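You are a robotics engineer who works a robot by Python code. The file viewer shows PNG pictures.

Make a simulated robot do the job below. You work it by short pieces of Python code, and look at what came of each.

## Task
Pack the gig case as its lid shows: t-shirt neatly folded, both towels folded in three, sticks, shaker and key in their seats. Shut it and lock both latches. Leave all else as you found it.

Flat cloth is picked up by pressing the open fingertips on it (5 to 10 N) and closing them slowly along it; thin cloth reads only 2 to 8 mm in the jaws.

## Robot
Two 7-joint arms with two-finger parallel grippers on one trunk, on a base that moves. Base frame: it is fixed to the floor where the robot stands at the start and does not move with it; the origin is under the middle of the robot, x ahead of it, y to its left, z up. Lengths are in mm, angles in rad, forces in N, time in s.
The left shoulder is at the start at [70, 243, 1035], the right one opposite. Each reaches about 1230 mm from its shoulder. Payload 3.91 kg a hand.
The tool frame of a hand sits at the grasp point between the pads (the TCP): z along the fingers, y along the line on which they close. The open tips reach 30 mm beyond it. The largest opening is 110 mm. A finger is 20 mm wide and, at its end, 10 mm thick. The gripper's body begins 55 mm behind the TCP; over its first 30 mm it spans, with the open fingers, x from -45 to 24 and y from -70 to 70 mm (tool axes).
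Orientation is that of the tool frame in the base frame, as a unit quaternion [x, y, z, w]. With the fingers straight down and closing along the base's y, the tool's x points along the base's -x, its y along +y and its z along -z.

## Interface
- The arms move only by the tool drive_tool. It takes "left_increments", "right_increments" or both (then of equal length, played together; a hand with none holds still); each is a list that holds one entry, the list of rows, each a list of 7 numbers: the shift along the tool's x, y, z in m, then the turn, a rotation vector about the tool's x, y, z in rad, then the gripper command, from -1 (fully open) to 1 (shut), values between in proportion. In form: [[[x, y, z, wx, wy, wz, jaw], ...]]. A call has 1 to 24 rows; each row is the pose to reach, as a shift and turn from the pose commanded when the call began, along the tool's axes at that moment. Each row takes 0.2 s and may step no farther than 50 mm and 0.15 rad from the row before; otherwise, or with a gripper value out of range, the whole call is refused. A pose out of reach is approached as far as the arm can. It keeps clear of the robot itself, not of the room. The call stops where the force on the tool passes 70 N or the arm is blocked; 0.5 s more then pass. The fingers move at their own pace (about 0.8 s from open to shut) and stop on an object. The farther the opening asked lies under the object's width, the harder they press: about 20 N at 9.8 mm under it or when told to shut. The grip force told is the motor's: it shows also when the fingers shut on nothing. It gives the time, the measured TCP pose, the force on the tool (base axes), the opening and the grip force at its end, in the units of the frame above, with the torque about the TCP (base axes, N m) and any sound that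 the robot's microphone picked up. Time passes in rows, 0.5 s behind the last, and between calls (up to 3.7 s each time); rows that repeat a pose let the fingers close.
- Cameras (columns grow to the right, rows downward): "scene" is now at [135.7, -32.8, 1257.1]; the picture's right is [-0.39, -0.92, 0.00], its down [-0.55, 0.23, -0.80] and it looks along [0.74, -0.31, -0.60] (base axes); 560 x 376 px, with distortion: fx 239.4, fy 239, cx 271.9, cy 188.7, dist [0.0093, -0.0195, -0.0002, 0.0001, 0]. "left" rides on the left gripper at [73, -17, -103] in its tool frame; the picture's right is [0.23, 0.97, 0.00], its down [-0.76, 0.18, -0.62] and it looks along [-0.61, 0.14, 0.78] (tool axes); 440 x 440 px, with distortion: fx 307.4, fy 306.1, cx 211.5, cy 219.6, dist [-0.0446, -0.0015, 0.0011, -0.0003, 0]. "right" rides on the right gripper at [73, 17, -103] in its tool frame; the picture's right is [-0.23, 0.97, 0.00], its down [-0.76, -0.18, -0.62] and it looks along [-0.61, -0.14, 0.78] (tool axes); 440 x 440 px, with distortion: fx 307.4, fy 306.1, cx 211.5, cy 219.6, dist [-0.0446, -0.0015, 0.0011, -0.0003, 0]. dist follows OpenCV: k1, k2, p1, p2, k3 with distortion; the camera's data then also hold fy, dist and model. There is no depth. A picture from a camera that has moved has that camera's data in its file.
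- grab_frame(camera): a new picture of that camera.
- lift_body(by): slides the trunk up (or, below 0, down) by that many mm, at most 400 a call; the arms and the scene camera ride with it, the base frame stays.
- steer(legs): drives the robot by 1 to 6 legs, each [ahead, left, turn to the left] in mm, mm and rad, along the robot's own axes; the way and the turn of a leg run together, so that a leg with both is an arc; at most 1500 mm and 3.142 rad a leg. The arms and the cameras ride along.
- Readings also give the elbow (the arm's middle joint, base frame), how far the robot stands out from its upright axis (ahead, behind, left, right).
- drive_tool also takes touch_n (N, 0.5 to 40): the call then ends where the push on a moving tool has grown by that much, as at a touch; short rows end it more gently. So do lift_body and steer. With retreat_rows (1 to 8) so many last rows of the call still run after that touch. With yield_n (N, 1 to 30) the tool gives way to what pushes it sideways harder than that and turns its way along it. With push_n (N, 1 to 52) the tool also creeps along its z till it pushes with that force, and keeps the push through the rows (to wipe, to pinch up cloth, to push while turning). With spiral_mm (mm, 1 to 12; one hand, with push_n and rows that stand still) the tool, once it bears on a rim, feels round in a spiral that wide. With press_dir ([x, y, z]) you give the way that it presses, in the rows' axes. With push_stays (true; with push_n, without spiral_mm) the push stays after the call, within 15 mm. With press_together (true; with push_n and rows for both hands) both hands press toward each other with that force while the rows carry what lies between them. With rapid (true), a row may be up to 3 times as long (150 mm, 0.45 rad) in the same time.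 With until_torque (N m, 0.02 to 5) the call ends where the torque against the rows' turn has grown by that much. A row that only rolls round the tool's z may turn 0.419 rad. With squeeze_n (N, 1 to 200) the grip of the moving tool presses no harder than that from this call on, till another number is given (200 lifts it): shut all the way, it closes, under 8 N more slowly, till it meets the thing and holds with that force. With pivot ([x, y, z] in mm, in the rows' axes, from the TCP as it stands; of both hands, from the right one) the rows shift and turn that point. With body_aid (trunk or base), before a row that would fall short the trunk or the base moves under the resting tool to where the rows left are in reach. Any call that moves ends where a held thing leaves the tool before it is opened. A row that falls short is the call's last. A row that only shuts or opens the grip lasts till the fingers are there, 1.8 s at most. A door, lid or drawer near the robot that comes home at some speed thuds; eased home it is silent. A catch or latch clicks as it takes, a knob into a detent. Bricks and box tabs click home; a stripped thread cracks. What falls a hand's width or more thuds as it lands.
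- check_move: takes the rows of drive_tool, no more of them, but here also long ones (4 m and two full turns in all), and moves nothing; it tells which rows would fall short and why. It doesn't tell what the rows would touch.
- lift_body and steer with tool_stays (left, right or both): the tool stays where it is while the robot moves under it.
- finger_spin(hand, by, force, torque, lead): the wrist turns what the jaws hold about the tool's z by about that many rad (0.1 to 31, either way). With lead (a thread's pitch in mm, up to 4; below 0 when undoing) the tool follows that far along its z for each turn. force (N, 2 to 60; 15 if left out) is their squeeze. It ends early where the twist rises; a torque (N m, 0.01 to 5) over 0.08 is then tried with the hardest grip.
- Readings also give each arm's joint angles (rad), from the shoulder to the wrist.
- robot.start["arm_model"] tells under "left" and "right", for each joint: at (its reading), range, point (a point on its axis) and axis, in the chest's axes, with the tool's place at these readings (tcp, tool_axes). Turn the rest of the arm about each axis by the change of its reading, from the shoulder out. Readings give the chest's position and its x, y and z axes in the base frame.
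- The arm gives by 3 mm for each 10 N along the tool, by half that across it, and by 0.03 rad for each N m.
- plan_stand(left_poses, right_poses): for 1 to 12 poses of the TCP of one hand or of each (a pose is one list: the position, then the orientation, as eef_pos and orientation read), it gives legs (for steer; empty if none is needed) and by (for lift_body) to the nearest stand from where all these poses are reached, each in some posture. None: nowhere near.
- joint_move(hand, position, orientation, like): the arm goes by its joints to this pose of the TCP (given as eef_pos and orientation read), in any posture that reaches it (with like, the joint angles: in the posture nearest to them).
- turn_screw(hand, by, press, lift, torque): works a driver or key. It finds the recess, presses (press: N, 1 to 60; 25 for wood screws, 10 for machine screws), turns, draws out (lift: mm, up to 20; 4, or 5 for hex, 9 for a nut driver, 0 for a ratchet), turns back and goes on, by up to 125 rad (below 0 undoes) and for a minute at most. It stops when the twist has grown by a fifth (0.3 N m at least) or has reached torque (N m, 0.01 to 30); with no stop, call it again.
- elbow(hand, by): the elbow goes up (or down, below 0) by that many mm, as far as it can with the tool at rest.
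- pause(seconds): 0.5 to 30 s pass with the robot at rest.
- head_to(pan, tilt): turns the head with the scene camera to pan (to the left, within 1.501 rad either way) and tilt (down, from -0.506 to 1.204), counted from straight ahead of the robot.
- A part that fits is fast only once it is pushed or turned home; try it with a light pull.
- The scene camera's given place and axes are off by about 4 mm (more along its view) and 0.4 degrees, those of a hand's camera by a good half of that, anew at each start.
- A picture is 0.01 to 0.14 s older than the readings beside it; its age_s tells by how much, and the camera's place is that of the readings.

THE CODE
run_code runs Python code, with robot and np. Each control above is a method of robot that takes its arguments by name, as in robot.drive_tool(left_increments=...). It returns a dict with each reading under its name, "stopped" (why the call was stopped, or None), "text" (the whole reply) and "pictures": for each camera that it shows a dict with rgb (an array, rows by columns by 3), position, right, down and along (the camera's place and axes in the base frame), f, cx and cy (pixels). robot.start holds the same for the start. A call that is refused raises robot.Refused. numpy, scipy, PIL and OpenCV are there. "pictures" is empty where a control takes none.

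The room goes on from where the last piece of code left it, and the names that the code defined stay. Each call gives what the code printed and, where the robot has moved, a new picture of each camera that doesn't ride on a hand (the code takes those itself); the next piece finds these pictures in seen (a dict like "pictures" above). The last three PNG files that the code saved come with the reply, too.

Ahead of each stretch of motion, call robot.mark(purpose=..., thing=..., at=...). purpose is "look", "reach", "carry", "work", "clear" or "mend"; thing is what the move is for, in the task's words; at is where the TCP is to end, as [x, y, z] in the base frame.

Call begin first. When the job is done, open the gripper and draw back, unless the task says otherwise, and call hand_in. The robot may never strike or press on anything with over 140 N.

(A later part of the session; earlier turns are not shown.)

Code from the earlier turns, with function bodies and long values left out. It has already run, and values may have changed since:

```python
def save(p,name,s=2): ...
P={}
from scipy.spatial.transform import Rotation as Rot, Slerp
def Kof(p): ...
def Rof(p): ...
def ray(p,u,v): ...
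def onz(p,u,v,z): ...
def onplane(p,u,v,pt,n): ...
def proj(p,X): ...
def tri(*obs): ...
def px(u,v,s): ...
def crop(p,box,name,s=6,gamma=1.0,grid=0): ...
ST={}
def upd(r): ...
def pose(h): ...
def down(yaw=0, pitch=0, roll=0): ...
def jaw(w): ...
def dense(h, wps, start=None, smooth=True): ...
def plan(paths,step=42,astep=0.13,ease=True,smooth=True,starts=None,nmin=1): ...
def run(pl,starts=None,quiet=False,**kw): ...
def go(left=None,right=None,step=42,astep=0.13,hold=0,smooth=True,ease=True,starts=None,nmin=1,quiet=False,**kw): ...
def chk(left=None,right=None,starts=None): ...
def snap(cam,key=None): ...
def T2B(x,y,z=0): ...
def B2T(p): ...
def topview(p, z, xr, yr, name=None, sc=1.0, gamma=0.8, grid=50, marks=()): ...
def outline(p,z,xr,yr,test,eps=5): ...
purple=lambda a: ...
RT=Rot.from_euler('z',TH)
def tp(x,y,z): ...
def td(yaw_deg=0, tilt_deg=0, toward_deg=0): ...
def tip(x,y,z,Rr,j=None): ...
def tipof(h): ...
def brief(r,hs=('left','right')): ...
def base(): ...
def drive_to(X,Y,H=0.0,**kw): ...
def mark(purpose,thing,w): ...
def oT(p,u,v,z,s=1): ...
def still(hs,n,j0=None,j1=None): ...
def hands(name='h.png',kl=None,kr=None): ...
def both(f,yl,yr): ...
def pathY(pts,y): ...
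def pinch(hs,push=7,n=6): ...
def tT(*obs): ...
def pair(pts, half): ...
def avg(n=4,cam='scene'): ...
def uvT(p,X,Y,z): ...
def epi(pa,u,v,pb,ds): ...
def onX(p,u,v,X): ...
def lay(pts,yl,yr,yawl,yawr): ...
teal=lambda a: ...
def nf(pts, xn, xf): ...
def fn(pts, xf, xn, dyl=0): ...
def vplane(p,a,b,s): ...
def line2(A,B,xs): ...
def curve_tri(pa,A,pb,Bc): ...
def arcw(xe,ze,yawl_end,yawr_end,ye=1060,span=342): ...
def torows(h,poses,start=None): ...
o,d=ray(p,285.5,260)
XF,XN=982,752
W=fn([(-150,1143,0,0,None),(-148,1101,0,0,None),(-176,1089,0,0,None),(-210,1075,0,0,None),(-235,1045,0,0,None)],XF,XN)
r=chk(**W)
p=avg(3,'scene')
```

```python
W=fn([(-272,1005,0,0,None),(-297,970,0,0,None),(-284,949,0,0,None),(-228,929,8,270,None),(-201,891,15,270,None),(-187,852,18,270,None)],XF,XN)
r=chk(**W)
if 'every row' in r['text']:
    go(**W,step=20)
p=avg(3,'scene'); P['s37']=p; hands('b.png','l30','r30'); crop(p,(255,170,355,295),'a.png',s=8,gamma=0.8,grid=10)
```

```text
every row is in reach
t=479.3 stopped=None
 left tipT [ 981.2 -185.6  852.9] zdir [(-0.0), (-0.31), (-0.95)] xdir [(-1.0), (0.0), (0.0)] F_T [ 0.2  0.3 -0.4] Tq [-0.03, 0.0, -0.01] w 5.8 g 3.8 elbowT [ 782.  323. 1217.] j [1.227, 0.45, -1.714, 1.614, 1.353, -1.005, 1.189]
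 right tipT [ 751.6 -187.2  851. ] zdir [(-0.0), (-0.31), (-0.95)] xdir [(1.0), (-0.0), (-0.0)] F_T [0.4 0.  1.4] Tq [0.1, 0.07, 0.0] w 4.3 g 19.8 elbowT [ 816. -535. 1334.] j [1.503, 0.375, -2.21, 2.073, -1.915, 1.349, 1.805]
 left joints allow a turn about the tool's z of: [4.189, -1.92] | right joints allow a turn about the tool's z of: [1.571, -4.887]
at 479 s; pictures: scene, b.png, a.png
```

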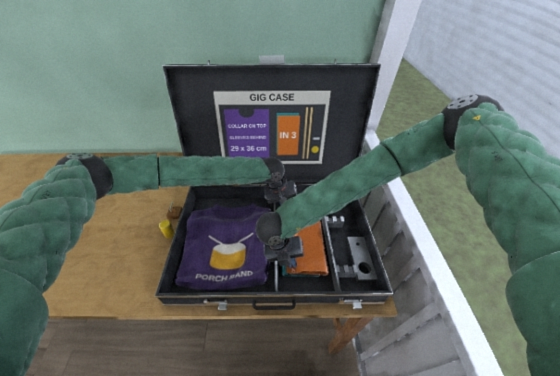

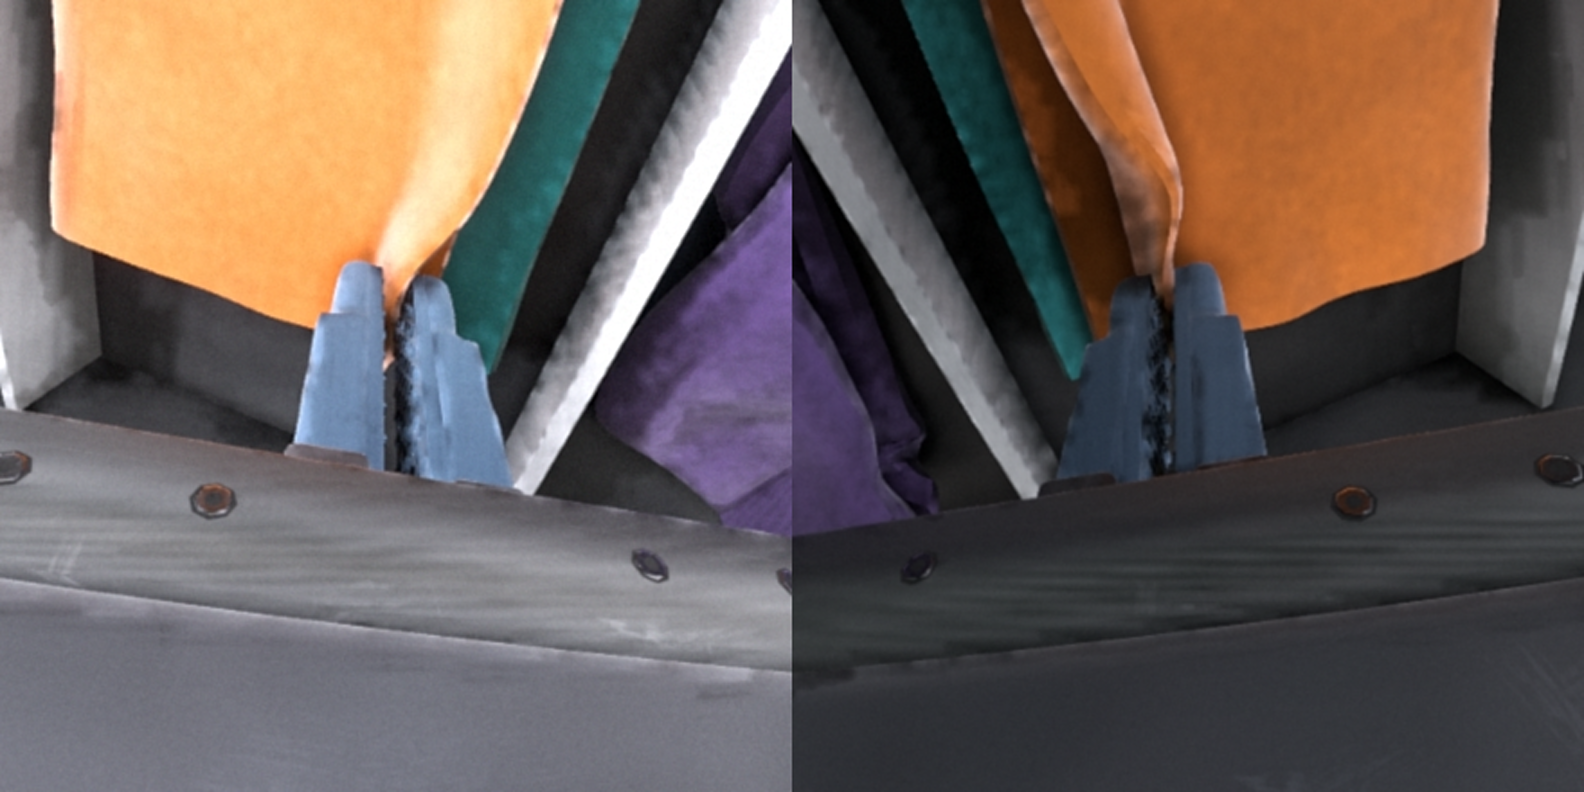

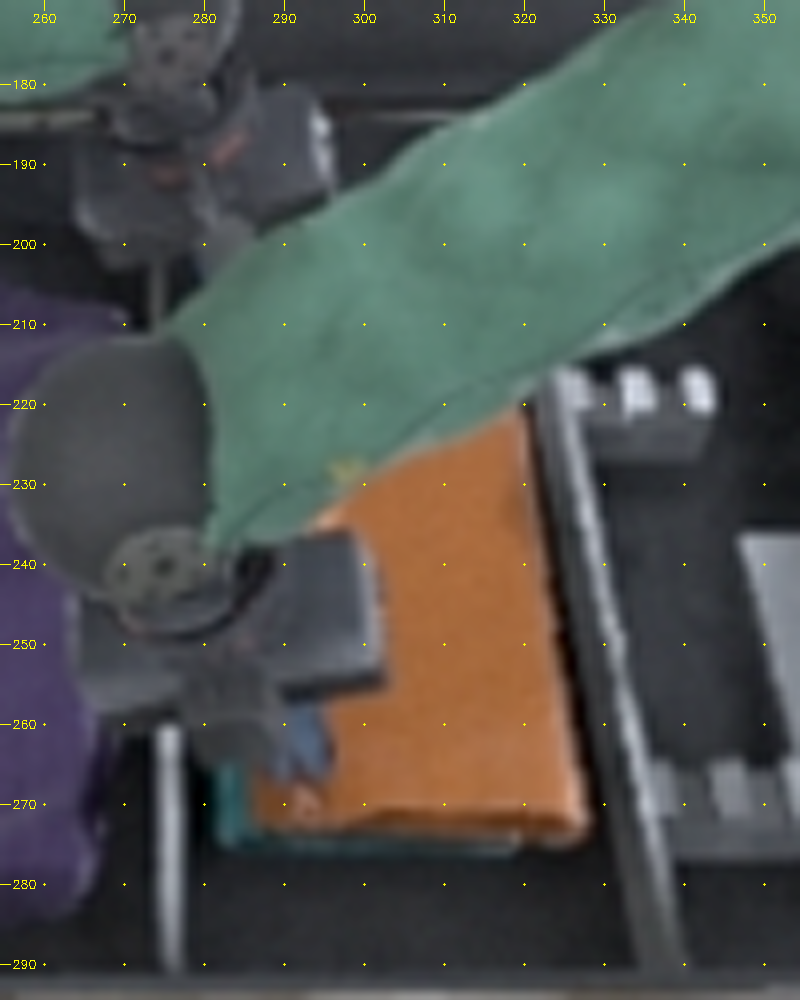

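```python
print(list(P.keys()))
def vis(p,pt):
    q=proj(p,tp(*pt))[0]; h,w=np.asarray(p['rgb']).shape[:2]; c=(tp(*pt)-p['position'])@Rof(p)
    return q if (c[2]>0 and 0<=q[0]<w and 0<=q[1]<h and abs(c[0]/c[2])<1.4 and abs(c[1]/c[2])<1.0) else None
for k,p in P.items():
    q=vis(p,(1230,-100,830))
    if q is not None: print(k,B2T(p['position']).round(),q.round())
crop(P['l8'],(90,0,220,90),'a.png',s=8,gamma=0.8,grid=10)
save(P['l8'],'b.png',2)
```

```text
['s0', 'l0', 's1', 's2', 's3', 's4', 'l1', 'r1', 's5', 'l2', 'r2', 's6', 's7', 's8', 'l3', 'r3', 's9', 'l4', 'l5', 's10', 's11', 'r5', 's12', 'r6', 's13', 's14', 'l7', 'r7', 's15', 'l8', 's16', 'l9', 's17', 'l10', 's18', 'r8', 's19', 'r9', 's20', 's21', 'l11', 'r11', 's22', 'l12', 's23', 'l13', 'r13', 'l14', 'r14', 's24', 'l15', 'r15', 'l16', 'r16', 's25', 'l17', 'r17', 's26', 'l18', 'r18', 's27', 'r19', 's28', 'r20', 'r21', 's29', 'r22', 's30', 'r23', 's31', 'l24', 'r24', 's32', 'l25', 'r25', 's33', 'l26', 'r26', 'l27', 'r27', 's34', 'l28', 'r28', 's35', 's36', 'l29', 'r29', 's37', 'l30', 'r30']
s0 [ 127.  -59. 1257.] [132. 136.]
l0 [ 611. -114. 1166.] [209. 349.]
s1 [ 134.   30. 1261.] [414. 148.]
s2 [ 146.  -17. 1289.] [263. 212.]
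s3 [ 327.  741. 1504.] [457. 151.]
s4 [ 445.  697. 1504.] [457. 166.]
s5 [ 447.  698. 1503.] [458. 166.]
l2 [ 866. 1070. 1175.] [239. 435.]
s6 [ 451.  698. 1502.] [458. 165.]
s7 [ 329.   50. 1607.] [301. 165.]
s8 [ 326.   50. 1608.] [301. 165.]
l3 [ 709.  360. 1193.] [344. 336.]
s9 [ 456.  991. 1608.] [502. 181.]
s10 [ 458.  991. 1607.] [502. 181.]
s11 [ 459.  990. 1608.] [502. 181.]
s12 [ 458.  989. 1608.] [502. 181.]
s13 [ 458.  990. 1607.] [502. 181.]
s14 [ 433.  828. 1604.] [471. 180.]
s15 [ 345.   45. 1601.] [303. 167.]
l8 [1002. 1128. 1144.] [136.  34.]
s16 [ 436.  853. 1601.] [477. 180.]
l9 [1102.  956. 1103.] [22. 23.]
s17 [ 438.  851. 1601.] [477. 180.]
s18 [ 438.  850. 1600.] [477. 179.]
s19 [ 436.  850. 1601.] [477. 179.]
s20 [ 379. -145. 1602.] [261. 171.]
s21 [ 374. -144. 1602.] [261. 171.]
l11 [ 783.  111. 1194.] [104. 287.]
s22 [ 387.  861. 1602.] [471. 172.]
s23 [ 387.  861. 1602.] [471. 172.]
s24 [ 387.  861. 1602.] [471. 172.]
s25 [ 389.  860. 1601.] [471. 172.]
s26 [ 389.  860. 1602.] [471. 172.]
l18 [1013. 1109. 1478.] [382. 327.]
s27 [ 389.  860. 1602.] [471. 172.]
s28 [ 392.  863. 1602.] [472. 172.]
s29 [ 392.  863. 1602.] [472. 172.]
s30 [ 392.  864. 1602.] [472. 172.]
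s31 [ 387.  863. 1602.] [471. 172.]
s32 [ 393.  862. 1602.] [472. 172.]
s33 [ 392.  864. 1601.] [472. 172.]
s34 [ 391.  861. 1598.] [472. 171.]
s35 [ 385. -120. 1598.] [267. 171.]
s36 [ 386. -122. 1598.] [266. 172.]
l29 [ 910. -251. 1177.] [259. 253.]
s37 [ 386. -119. 1598.] [267. 171.]
l30 [ 908. -160.  985.] [240. 400.]
at 479 s; pictures: a.png, b.png
```

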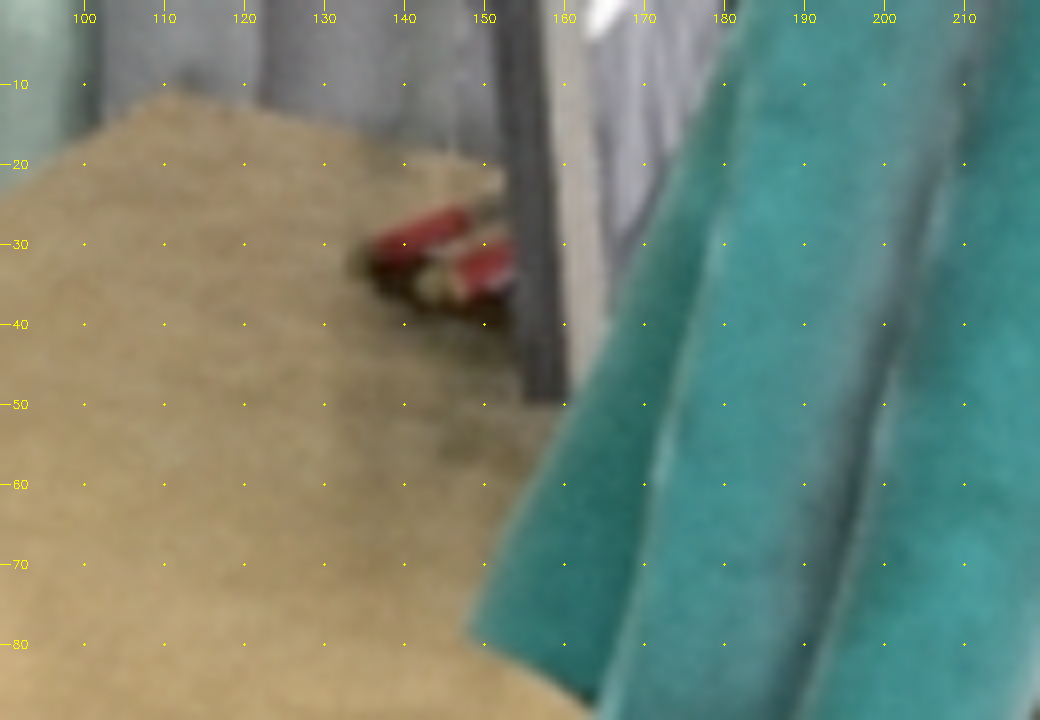

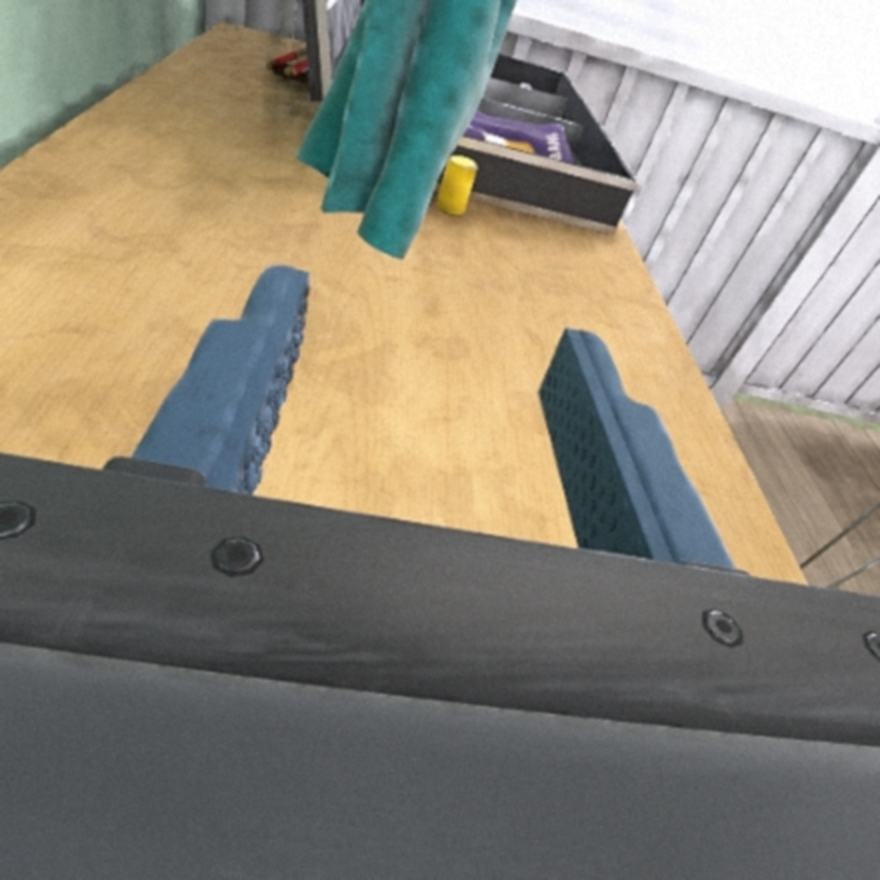

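```python
p=P['l8']
for z in (810,825,840):
    print(z,[oT(p,u,v,z)[:2].round().tolist() for u,v in ((134.5,32),(136.5,31),(148,26.5),(152,25),(142,36),(147,34),(153,31.5))])
print('table corner',oT(p,110,11,802),'case back',oT(p,157,50,802))
topview(P['l8'],822,(1050,1420),(-520,260),'a.png',sc=1.5)
crop(P['l9'],(0,0,90,70),'b.png',s=10,gamma=0.8,grid=10)
crop(P['s34'],(400,40,560,250),'c.png',s=5,gamma=0.7,grid=10)
import json
am=robot.start['arm_model']; print(json.dumps(am['left'])[:2500])
```

```text
810 [[1254.0, -201.0], [1251.0, -222.0], [1226.0, -334.0], [1216.0, -376.0], [1220.0, -171.0], [1209.0, -216.0], [1195.0, -275.0]]
825 [[1243.0, -142.0], [1240.0, -162.0], [1216.0, -269.0], [1206.0, -309.0], [1210.0, -113.0], [1199.0, -156.0], [1186.0, -212.0]]
840 [[1232.0, -82.0], [1228.0, -101.0], [1206.0, -203.0], [1197.0, -241.0], [1200.0, -55.0], [1190.0, -95.0], [1178.0, -149.0]]
table corner [1421.9 -480.6  802. ] case back [1146.3  -71.1  802. ]
{"at": [1.86314, 0.54402, -1.50692, 1.82823, 1.86803, -1.71042, 1.31284], "range": [[-1.15192, 2.96706], [-0.40143, 2.56563], [-2.56563, 2.56563], [0.03491, 2.51327], [-2.86234, 2.86234], [-2.00713, 2.00713], [-3.00197, 3.00197]], "point": [[66.1, 154.7, 2.5], [66.1, 241.3, 2.6], [198.9, 325.2, 43.2], [526.4, 489.3, 145.7], [600.4, 346.8, 179.0], [685.8, 21.7, 226.6], [686.1, 21.8, 171.6]], "axis": [[0.0, -1.0, -0.0012], [-0.2917, -0.0011, 0.9565], [-0.8184, -0.5173, -0.2502], [0.3227, -0.0535, -0.945], [-0.2514, 0.9577, -0.1401], [-0.967, -0.2547, -0.0059], [-0.0059, -0.0007, 1.0]], "slides": [false, false, false, false, false, false, false], "tcp": [686.9, 21.8, 36.6], "tool_axes": [[-1.0, 0.0004, -0.0059], [0.0004, 1.0, 0.0007], [0.0059, 0.0007, -1.0]]}
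at 479 s; pictures: a.png, b.png, c.png
```

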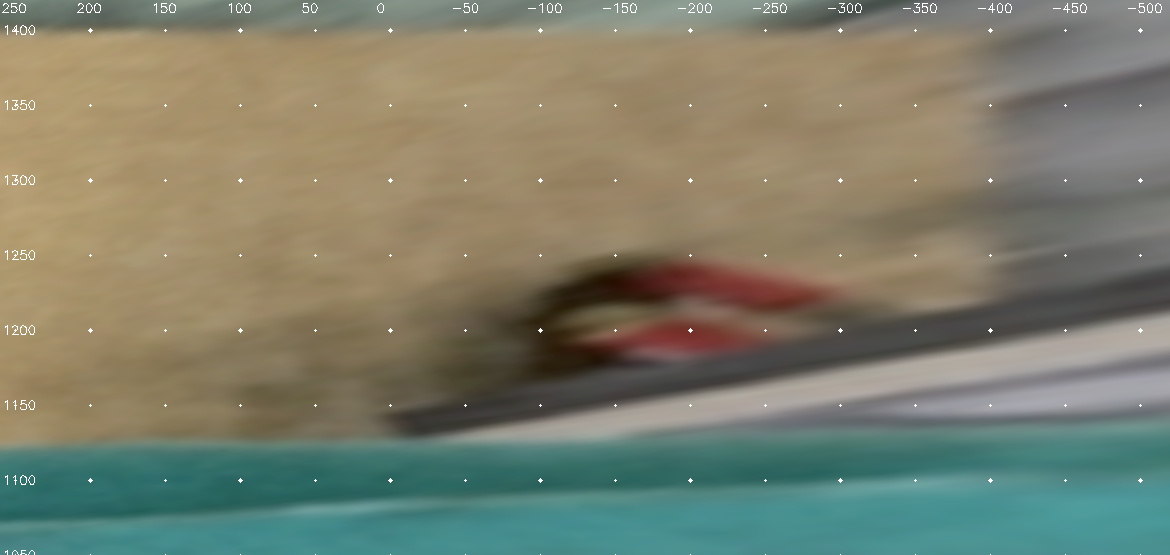

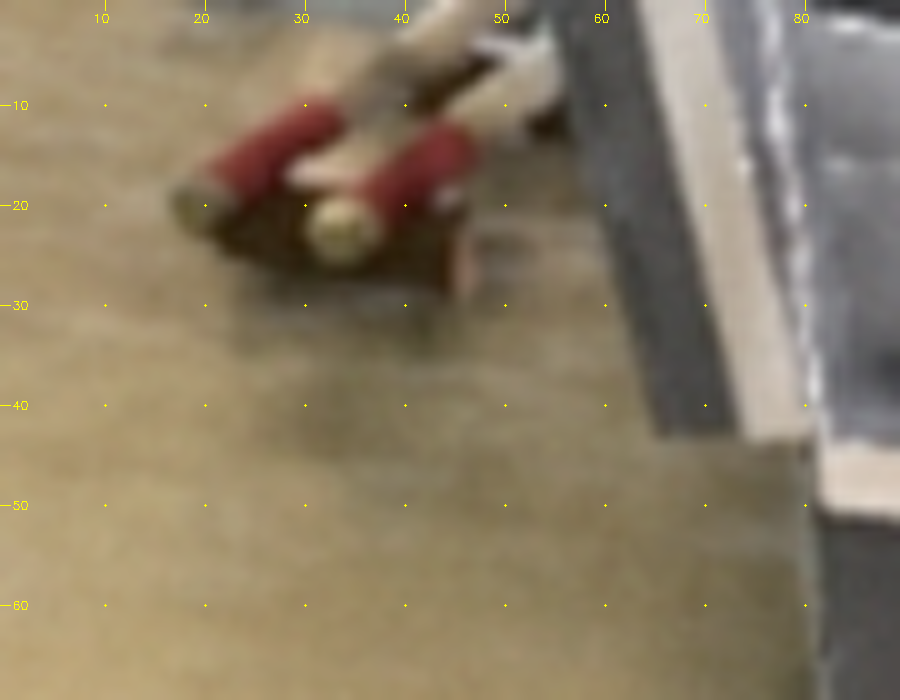

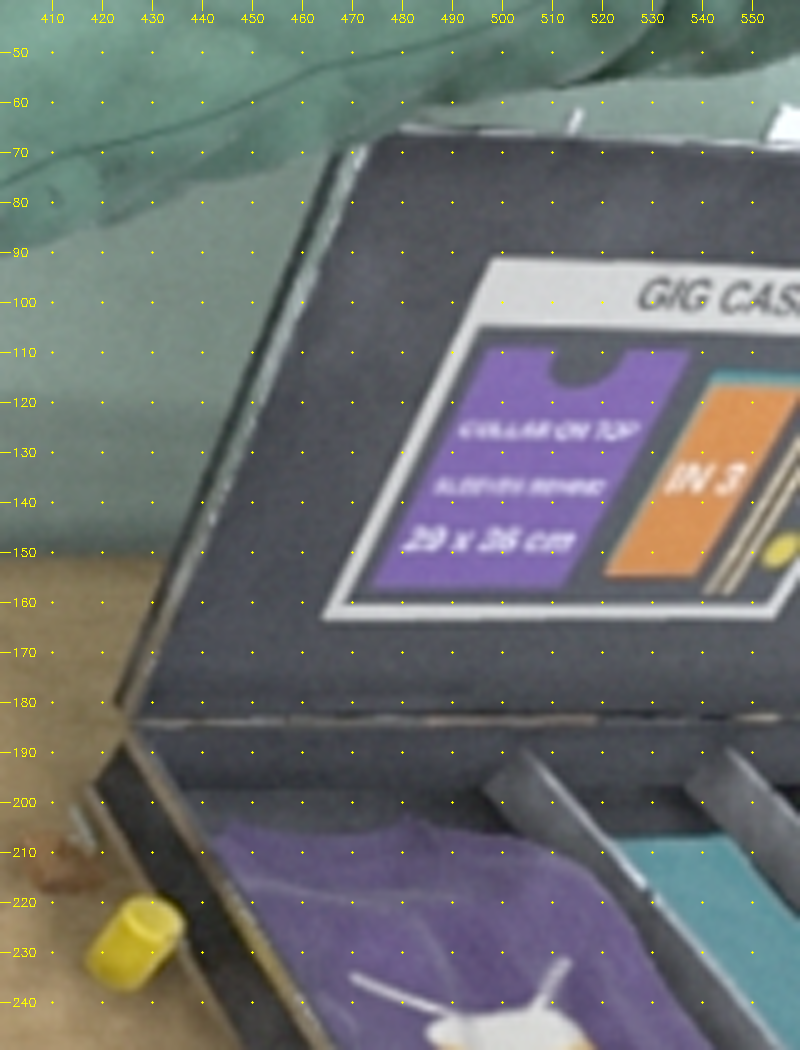

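```python
print('butts',tT((P['l8'],144,35.5),(P['l9'],33.5,22.5)),tT((P['l8'],135,32),(P['l9'],19.5,20)))
def onY(p,u,v,Y):
    o,d=ray(p,u,v); n=RT.apply([0,1,0]); return B2T(o+d*(Y-o@n)/(d@n))
def onXT(p,u,v,X):
    o,d=ray(p,u,v); n=RT.apply([1,0,0]); return B2T(o+d*(X-o@n)/(d@n))
for uv in ((65,43),(73,43),(80.5,43.5),(55,0),(63,0),(71,0),(81.5,45),(81.5,51)): print(uv,onY(P['l9'],*uv,216))
crop(P['s37'],(240,45,340,85),'a.png',s=12,gamma=0.8,grid=10)
crop(P['s37'],(205,85,340,170),'b.png',s=9,gamma=0.9)
HX,HZ=1087.,884.
def lidpt(phi,s,n=0,Y=216):
    a=np.radians(phi); return np.array([HX-s*np.cos(a)+n*np.sin(a),Y,HZ+s*np.sin(a)+n*np.cos(a)])
def lidR(phi,sgn=1):
    a=np.radians(phi); u=np.array([-np.cos(a),0,np.sin(a)]); z=np.array([0,-1.,0]); x=sgn*u; y=np.cross(z,x)
    return RT*Rot.from_matrix(np.stack([x,y,z],1))
def lidw(phi,Y=192,s=330,n=15,j=None,sgn=1): return tip(*lidpt(phi,s,n,Y),lidR(phi,sgn),j)
for sgn,mid in ((1,td(45,45,270)),(-1,td(-45,45,270))):
    L=[tip(982,-172,881,td(0,18,270)),tip(985,-140,1000,td(0,18,270)),tip(1020,200,1130,mid),lidw(104,300,sgn=sgn),lidw(104,sgn=sgn),lidw(80,sgn=sgn),lidw(55,sgn=sgn),lidw(25,sgn=sgn)]
    chk(left=L)
```

```text
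butts ([1203.8, -118.4, 828.0], [1.1, 1.1]) ([1242.4, -148.7, 823.6], [0.1, 0.1])
(65, 43) [1117.4  216.   883. ]
(73, 43) [1102.1  216.   884.8]
(80.5, 43.5) [1087.5  216.   885.6]
(55, 0) [1130.7  216.   958.6]
(63, 0) [1116.6  216.   960.6]
(71, 0) [1102.4  216.   962.8]
(81.5, 45) [1085.7  216.   882.9]
(81.5, 51) [1086.   216.   870.9]
every row is in reach
every row is in reach
at 479 s; pictures: scene, a.png, b.png
```

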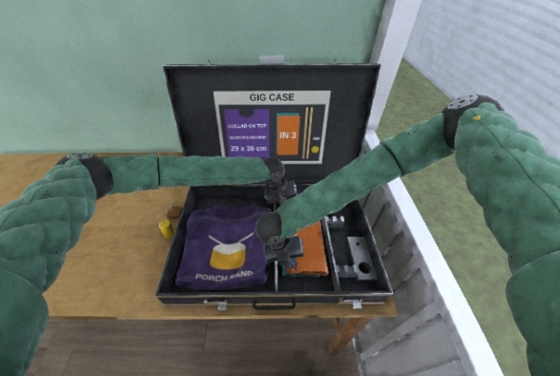

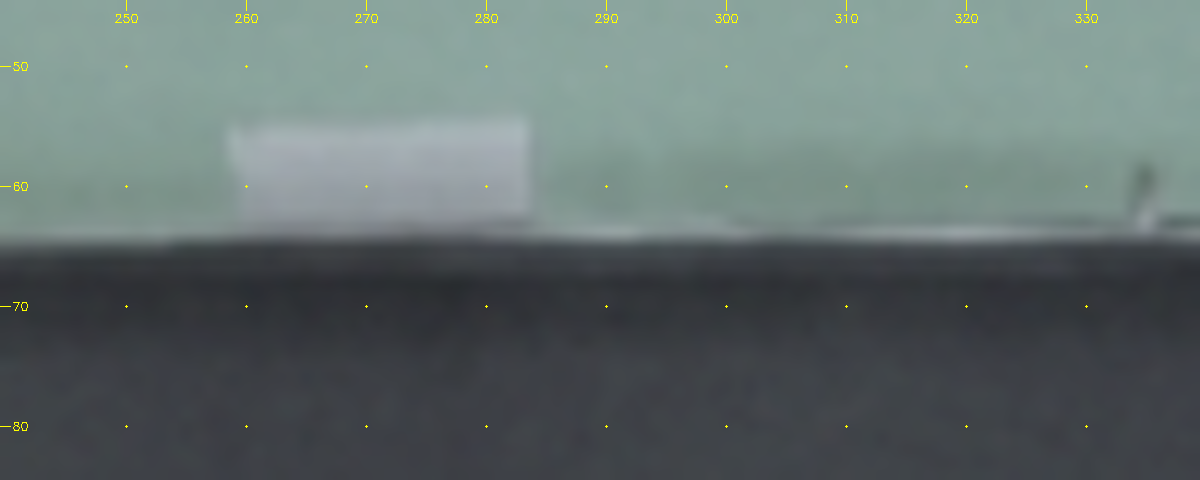

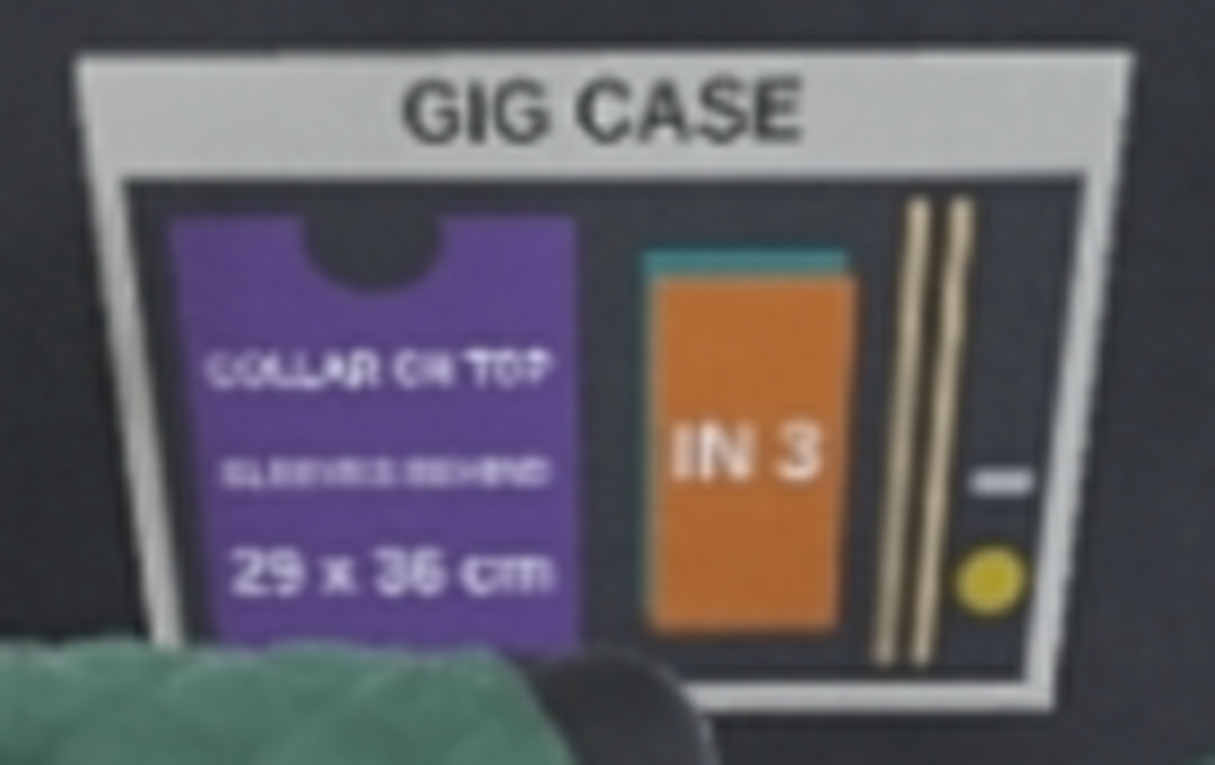

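```python
p=P['s37']
print('rail',[oT(p,u,v,940)[:2].round().tolist() for u,v in ((365,134),(374,132),(440,300),(465,300))])
print('post on Y=-600',[onY(p,u,v,-600).round().tolist() for u,v in ((384,0),(400,0),(420,0),(378,120))])
L=[tip(XF,-172,881,td(0,18,270),jaw(22)),tip(985,-140,985,td(0,18,270),jaw(30)),tip(990,170,1110,td(45,45,270),jaw(50)),tip(1080,320,1175,td(80,80,270),jaw(60)),lidw(102,300,j=jaw(62))]
Rr=[tip(XN,-172,881,td(-180,18,270),jaw(22)),tip(752,-170,985,td(-180,12,270),jaw(25)),tip(770,-330,1030,td(-160,4,270),jaw(28)),tip(820,-500,1050,td(-130),jaw(30)),tip(870,-590,1060,td(-105),jaw(32))]
r=chk(left=L,right=Rr)
if 'every row' in r['text']:
    mark('clear','orange towel',Rr[1])
    r=upd(robot.drive_tool(**still(('left','right'),1,None,jaw(22))))
    pl=plan(dict(left=L,right=Rr))
    n0=4
    run({h:v[:n0] for h,v in pl.items()},quiet=True) if False else None
    mark('reach','lid',lidw(102))
    go(left=L,right=Rr,astep=0.145)
p=avg(3,'scene'); P['s38']=p; hands('b.png','l31','r31'); topview(p,840,(620,1110),(-490,230),'a.png',sc=1.6)
```

```text
rail [[1375.0, -577.0], [1392.0, -625.0], [603.0, -563.0], [602.0, -631.0]]
post on Y=-600 [[1651.0, -600.0, 1420.0], [1494.0, -600.0, 1443.0], [1345.0, -600.0, 1465.0], [1344.0, -600.0, 1033.0]]
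every row is in reach
t=485.6 stopped=None
 left tipT [1169.9  299.1 1203.3] zdir [(-0.0), (-1.0), (-0.0)] xdir [(0.2), (-0.0), (0.98)] F_T [ 0.1  0.4 -0.8] Tq [-0.1, -0.03, 0.0] w 61.9 g 0.1 elbowT [ 659.  493. 1204.] j [1.012, 0.806, -0.798, 0.976, 2.634, -1.56, 1.822]
 right tipT [ 871.  -590.2 1058.7] zdir [(0.0), (0.01), (-1.0)] xdir [(0.26), (0.97), (0.01)] F_T [-0.1  0.3  0.4] Tq [-0.06, -0.03, 0.02] w 31.7 g 0.1 elbowT [ 470. -877. 1421.] j [1.862, 1.311, -2.115, 2.044, -1.63, 1.29, -0.597]
 left joints allow a turn about the tool's z of: [5.061, -1.222] | right joints allow a turn about the tool's z of: [3.491, -2.269]
at 486 s; pictures: scene, b.png, a.png
```

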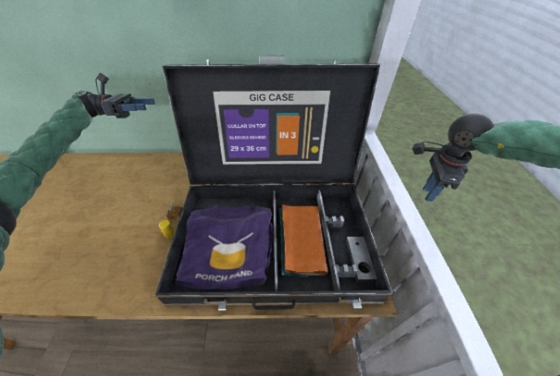

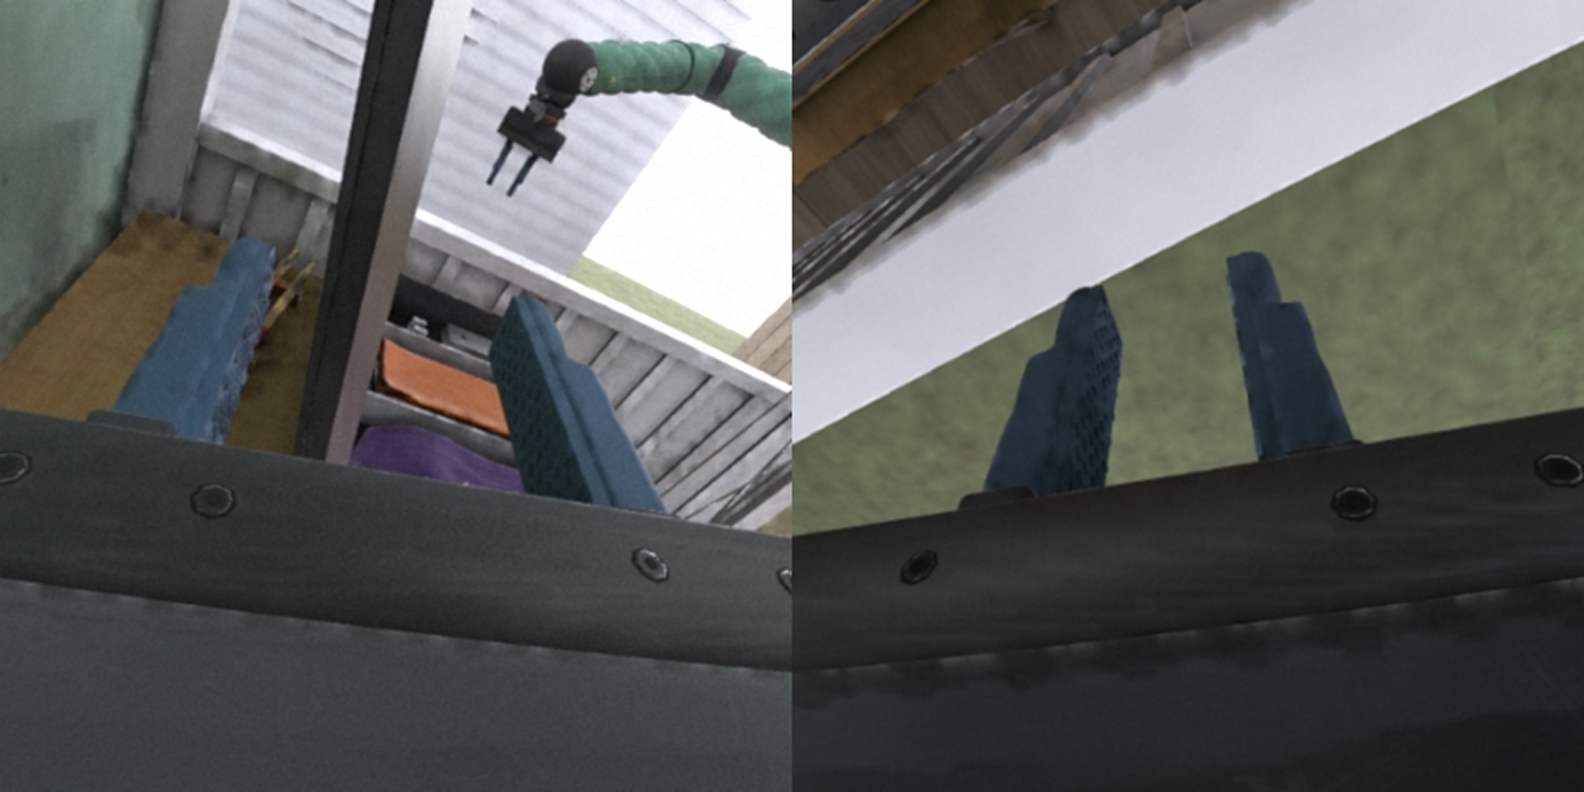

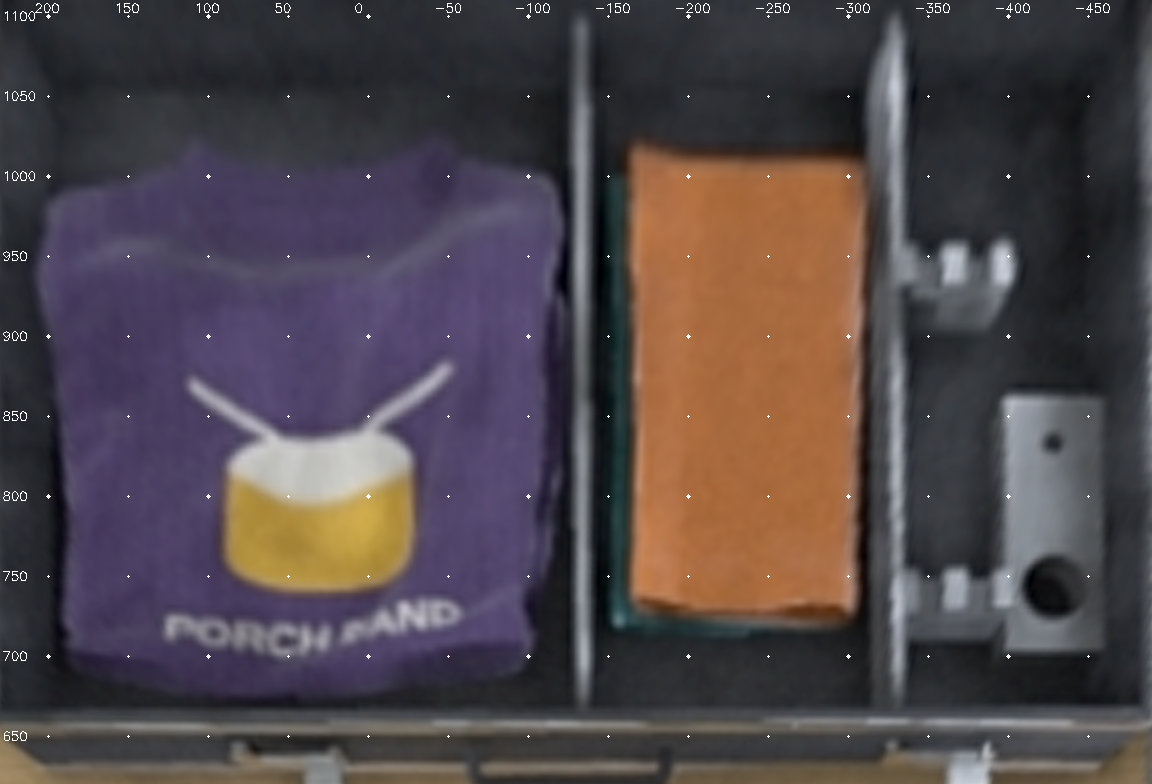

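```python
l=P['l31']
for uv in ((374,0),(434,0),(472,0),(340,180),(384,180),(421,180),(296,450),(328,450),(352,450)):
    q=onY(l,uv[0]/1.8,uv[1]/1.8,216); print(uv,q,'phi',np.degrees(np.arctan2(q[2]-HZ,HX-q[0])).round(2))
crop(l,(120,120,200,210),'a.png',s=10,gamma=0.6,grid=10)
p=P['s38']; print('lid corners',onY(p,163.5,65.5,216),onY(p,189,184,216),onY(p,379.5,64.5,-471),onY(p,355,186,-471))
print(tT((p,163.5,65.5),(P['s34'],473,65)))
```

```text
(374, 0) [1199.1  216.  1263.2] phi 106.46
(434, 0) [1181.5  216.  1271.4] phi 103.71
(472, 0) [1170.4  216.  1276.7] phi 101.99
(340, 180) [1186.9  216.  1204.8] phi 107.3
(384, 180) [1171.6  216.  1211.8] phi 104.47
(421, 180) [1158.7  216.  1217.8] phi 102.13
(296, 450) [1154.   216.  1060.7] phi 110.77
(328, 450) [1138.2  216.  1068.1] phi 105.54
(352, 450) [1126.3  216.  1073.5] phi 101.73
lid corners [1188.3  216.  1320.4] [1079.7  216.   898.9] [1200.8 -471.  1317.1] [1078.8 -471.   882.8]
([1190.0, 216.5, 1321.5], [1.6, 1.6])
at 486 s; pictures: a.png
```

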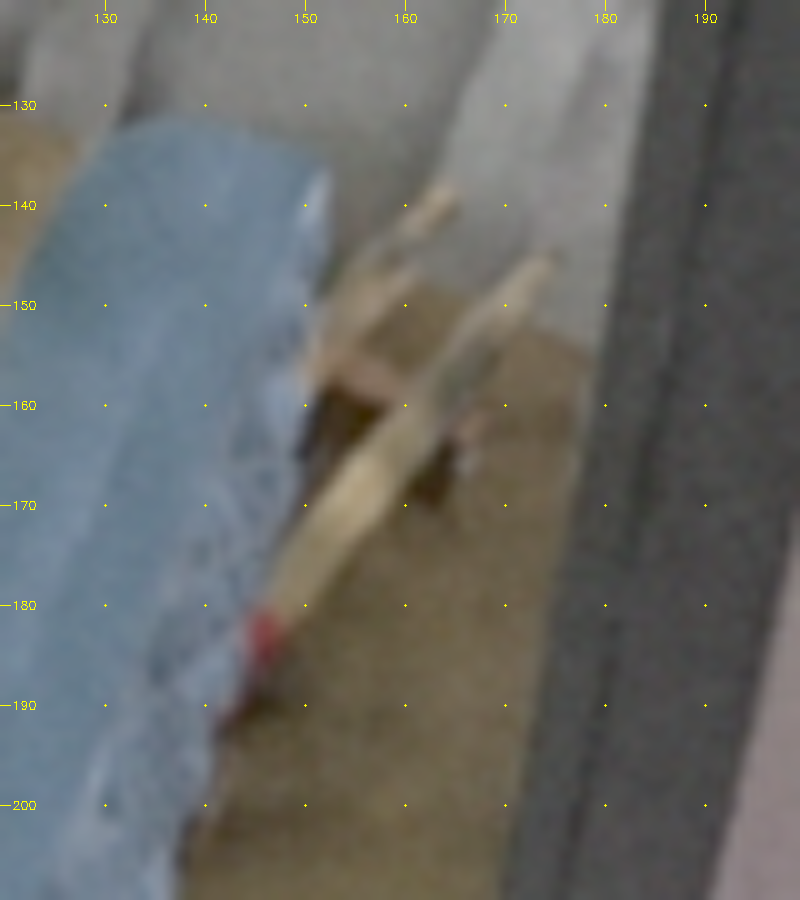

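```python
go(left=[lidw(102,190,n=15.5,j=jaw(50))],quiet=True)
go(left=[lidw(102,190,n=15.5,j=jaw(35))])
def lidarc(a,b,**kw):
    n=max(2,int(abs(b-a)/6)); return [lidw(x,190,n=15.5,**kw) for x in np.linspace(a,b,n+1)[1:]]
mark('work','lid',lidw(25,190))
go(left=lidarc(102,75),step=24)
p=snap('scene'); hands('b.png','l32','r32')
```

```text
t=488.5 stopped=None
 left tipT [1170.9  189.6 1203.8] zdir [(-0.0), (-1.0), (0.0)] xdir [(0.2), (0.0), (0.98)] F_T [-0.1  0.3 -0.5] Tq [-0.08, -0.02, 0.03] w 34.9 g 0.1 elbowT [ 666.  459. 1158.] j [0.92, 0.717, -0.663, 1.14, 2.499, -1.419, 1.925]
 left joints allow a turn about the tool's z of: [5.061, -1.222]
t=491.0 stopped=None
 left tipT [1016.   189.9 1207.2] zdir [(0.0), (-1.0), (-0.0)] xdir [(-0.26), (-0.0), (0.97)] F_T [-0.1  0.2 -0.7] Tq [-0.1, -0.03, 0.02] w 34.9 g 0.1 elbowT [ 531.  541. 1125.] j [0.593, 0.916, -0.475, 1.613, 2.529, -1.246, 1.539]
 left joints allow a turn about the tool's z of: [4.887, -1.571]
at 491 s; pictures: scene, b.png
```

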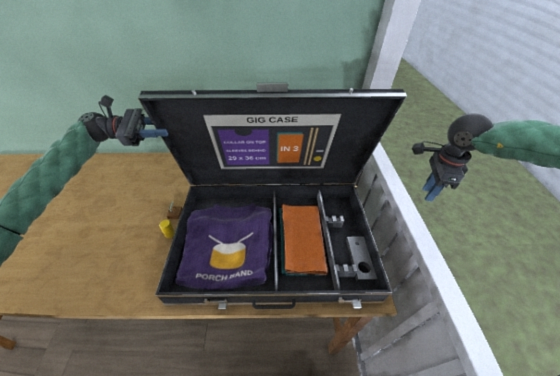

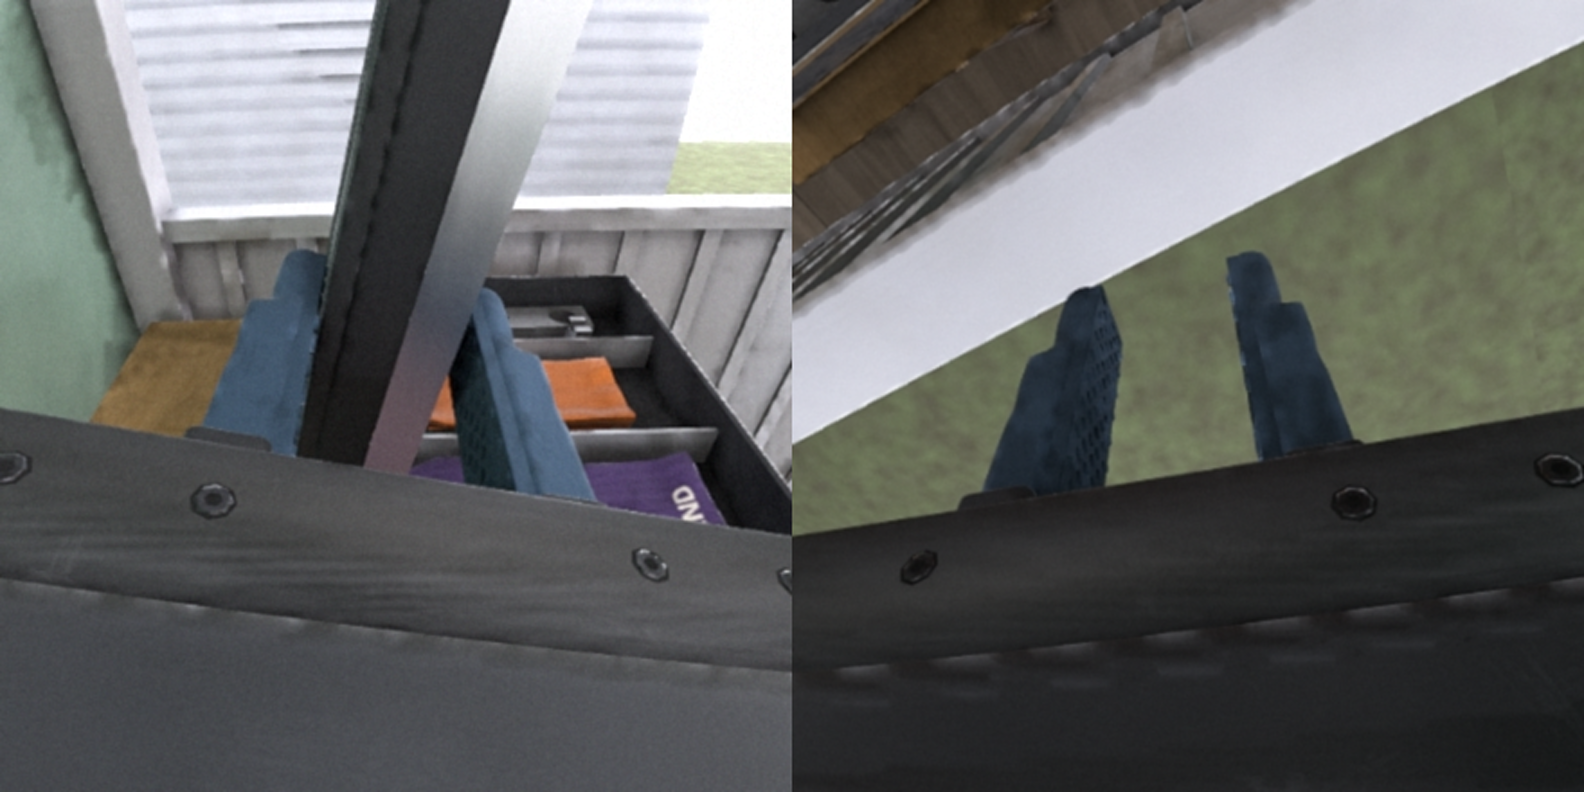

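```python
L=[lidw(x,190,n=15.5) for x in np.linspace(75,25,7)[1:]]+[lidw(25,190,n=15.5)]
RS=td(-105)
Rr=[tip(915,-592,1060,RS),tip(975,-592,1060,RS),tip(1035,-588,1058,RS),tip(1090,-570,1052,RS),tip(1135,-520,1040,RS),tip(1165,-440,1025,RS),tip(1188,-270,990,RS)]
r=chk(left=L,right=Rr)
if 'every row' in r['text']:
    mark('reach','sticks',tip(1165,-290,822,RS))
    go(left=L,right=Rr,step=36)
p=avg(3,'scene'); P['s39']=p; l,r=hands('b.png','l33','r33'); topview(r,826,(1060,1330),(-560,-100),'a.png',sc=2.5,gamma=0.7)
```

```text
every row is in reach
t=495.5 stopped=None
 left tipT [ 794.   191.1 1035.4] zdir [(0.0), (-1.0), (-0.0)] xdir [(-0.91), (-0.0), (0.42)] F_T [-2.9 -0.2 -7.3] Tq [-0.05, -0.09, 0.03] w 36.7 g 3.3 elbowT [ 302.  541. 1046.] j [-0.136, 0.888, -0.066, 1.93, 2.414, -1.244, 0.471]
 right tipT [1186.6 -271.   989.5] zdir [(-0.0), (-0.0), (-1.0)] xdir [(0.26), (0.97), (-0.0)] F_T [-0.7  0.2  0.9] Tq [-0.03, -0.1, 0.01] w 31.7 g 0.0 elbowT [ 808. -564. 1396.] j [1.611, 0.438, -2.0, 1.234, -1.398, 1.192, -0.56]
 left joints allow a turn about the tool's z of: [3.84, -2.793] | right joints allow a turn about the tool's z of: [3.665, -2.443]
at 496 s; pictures: scene, b.png, a.png
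```

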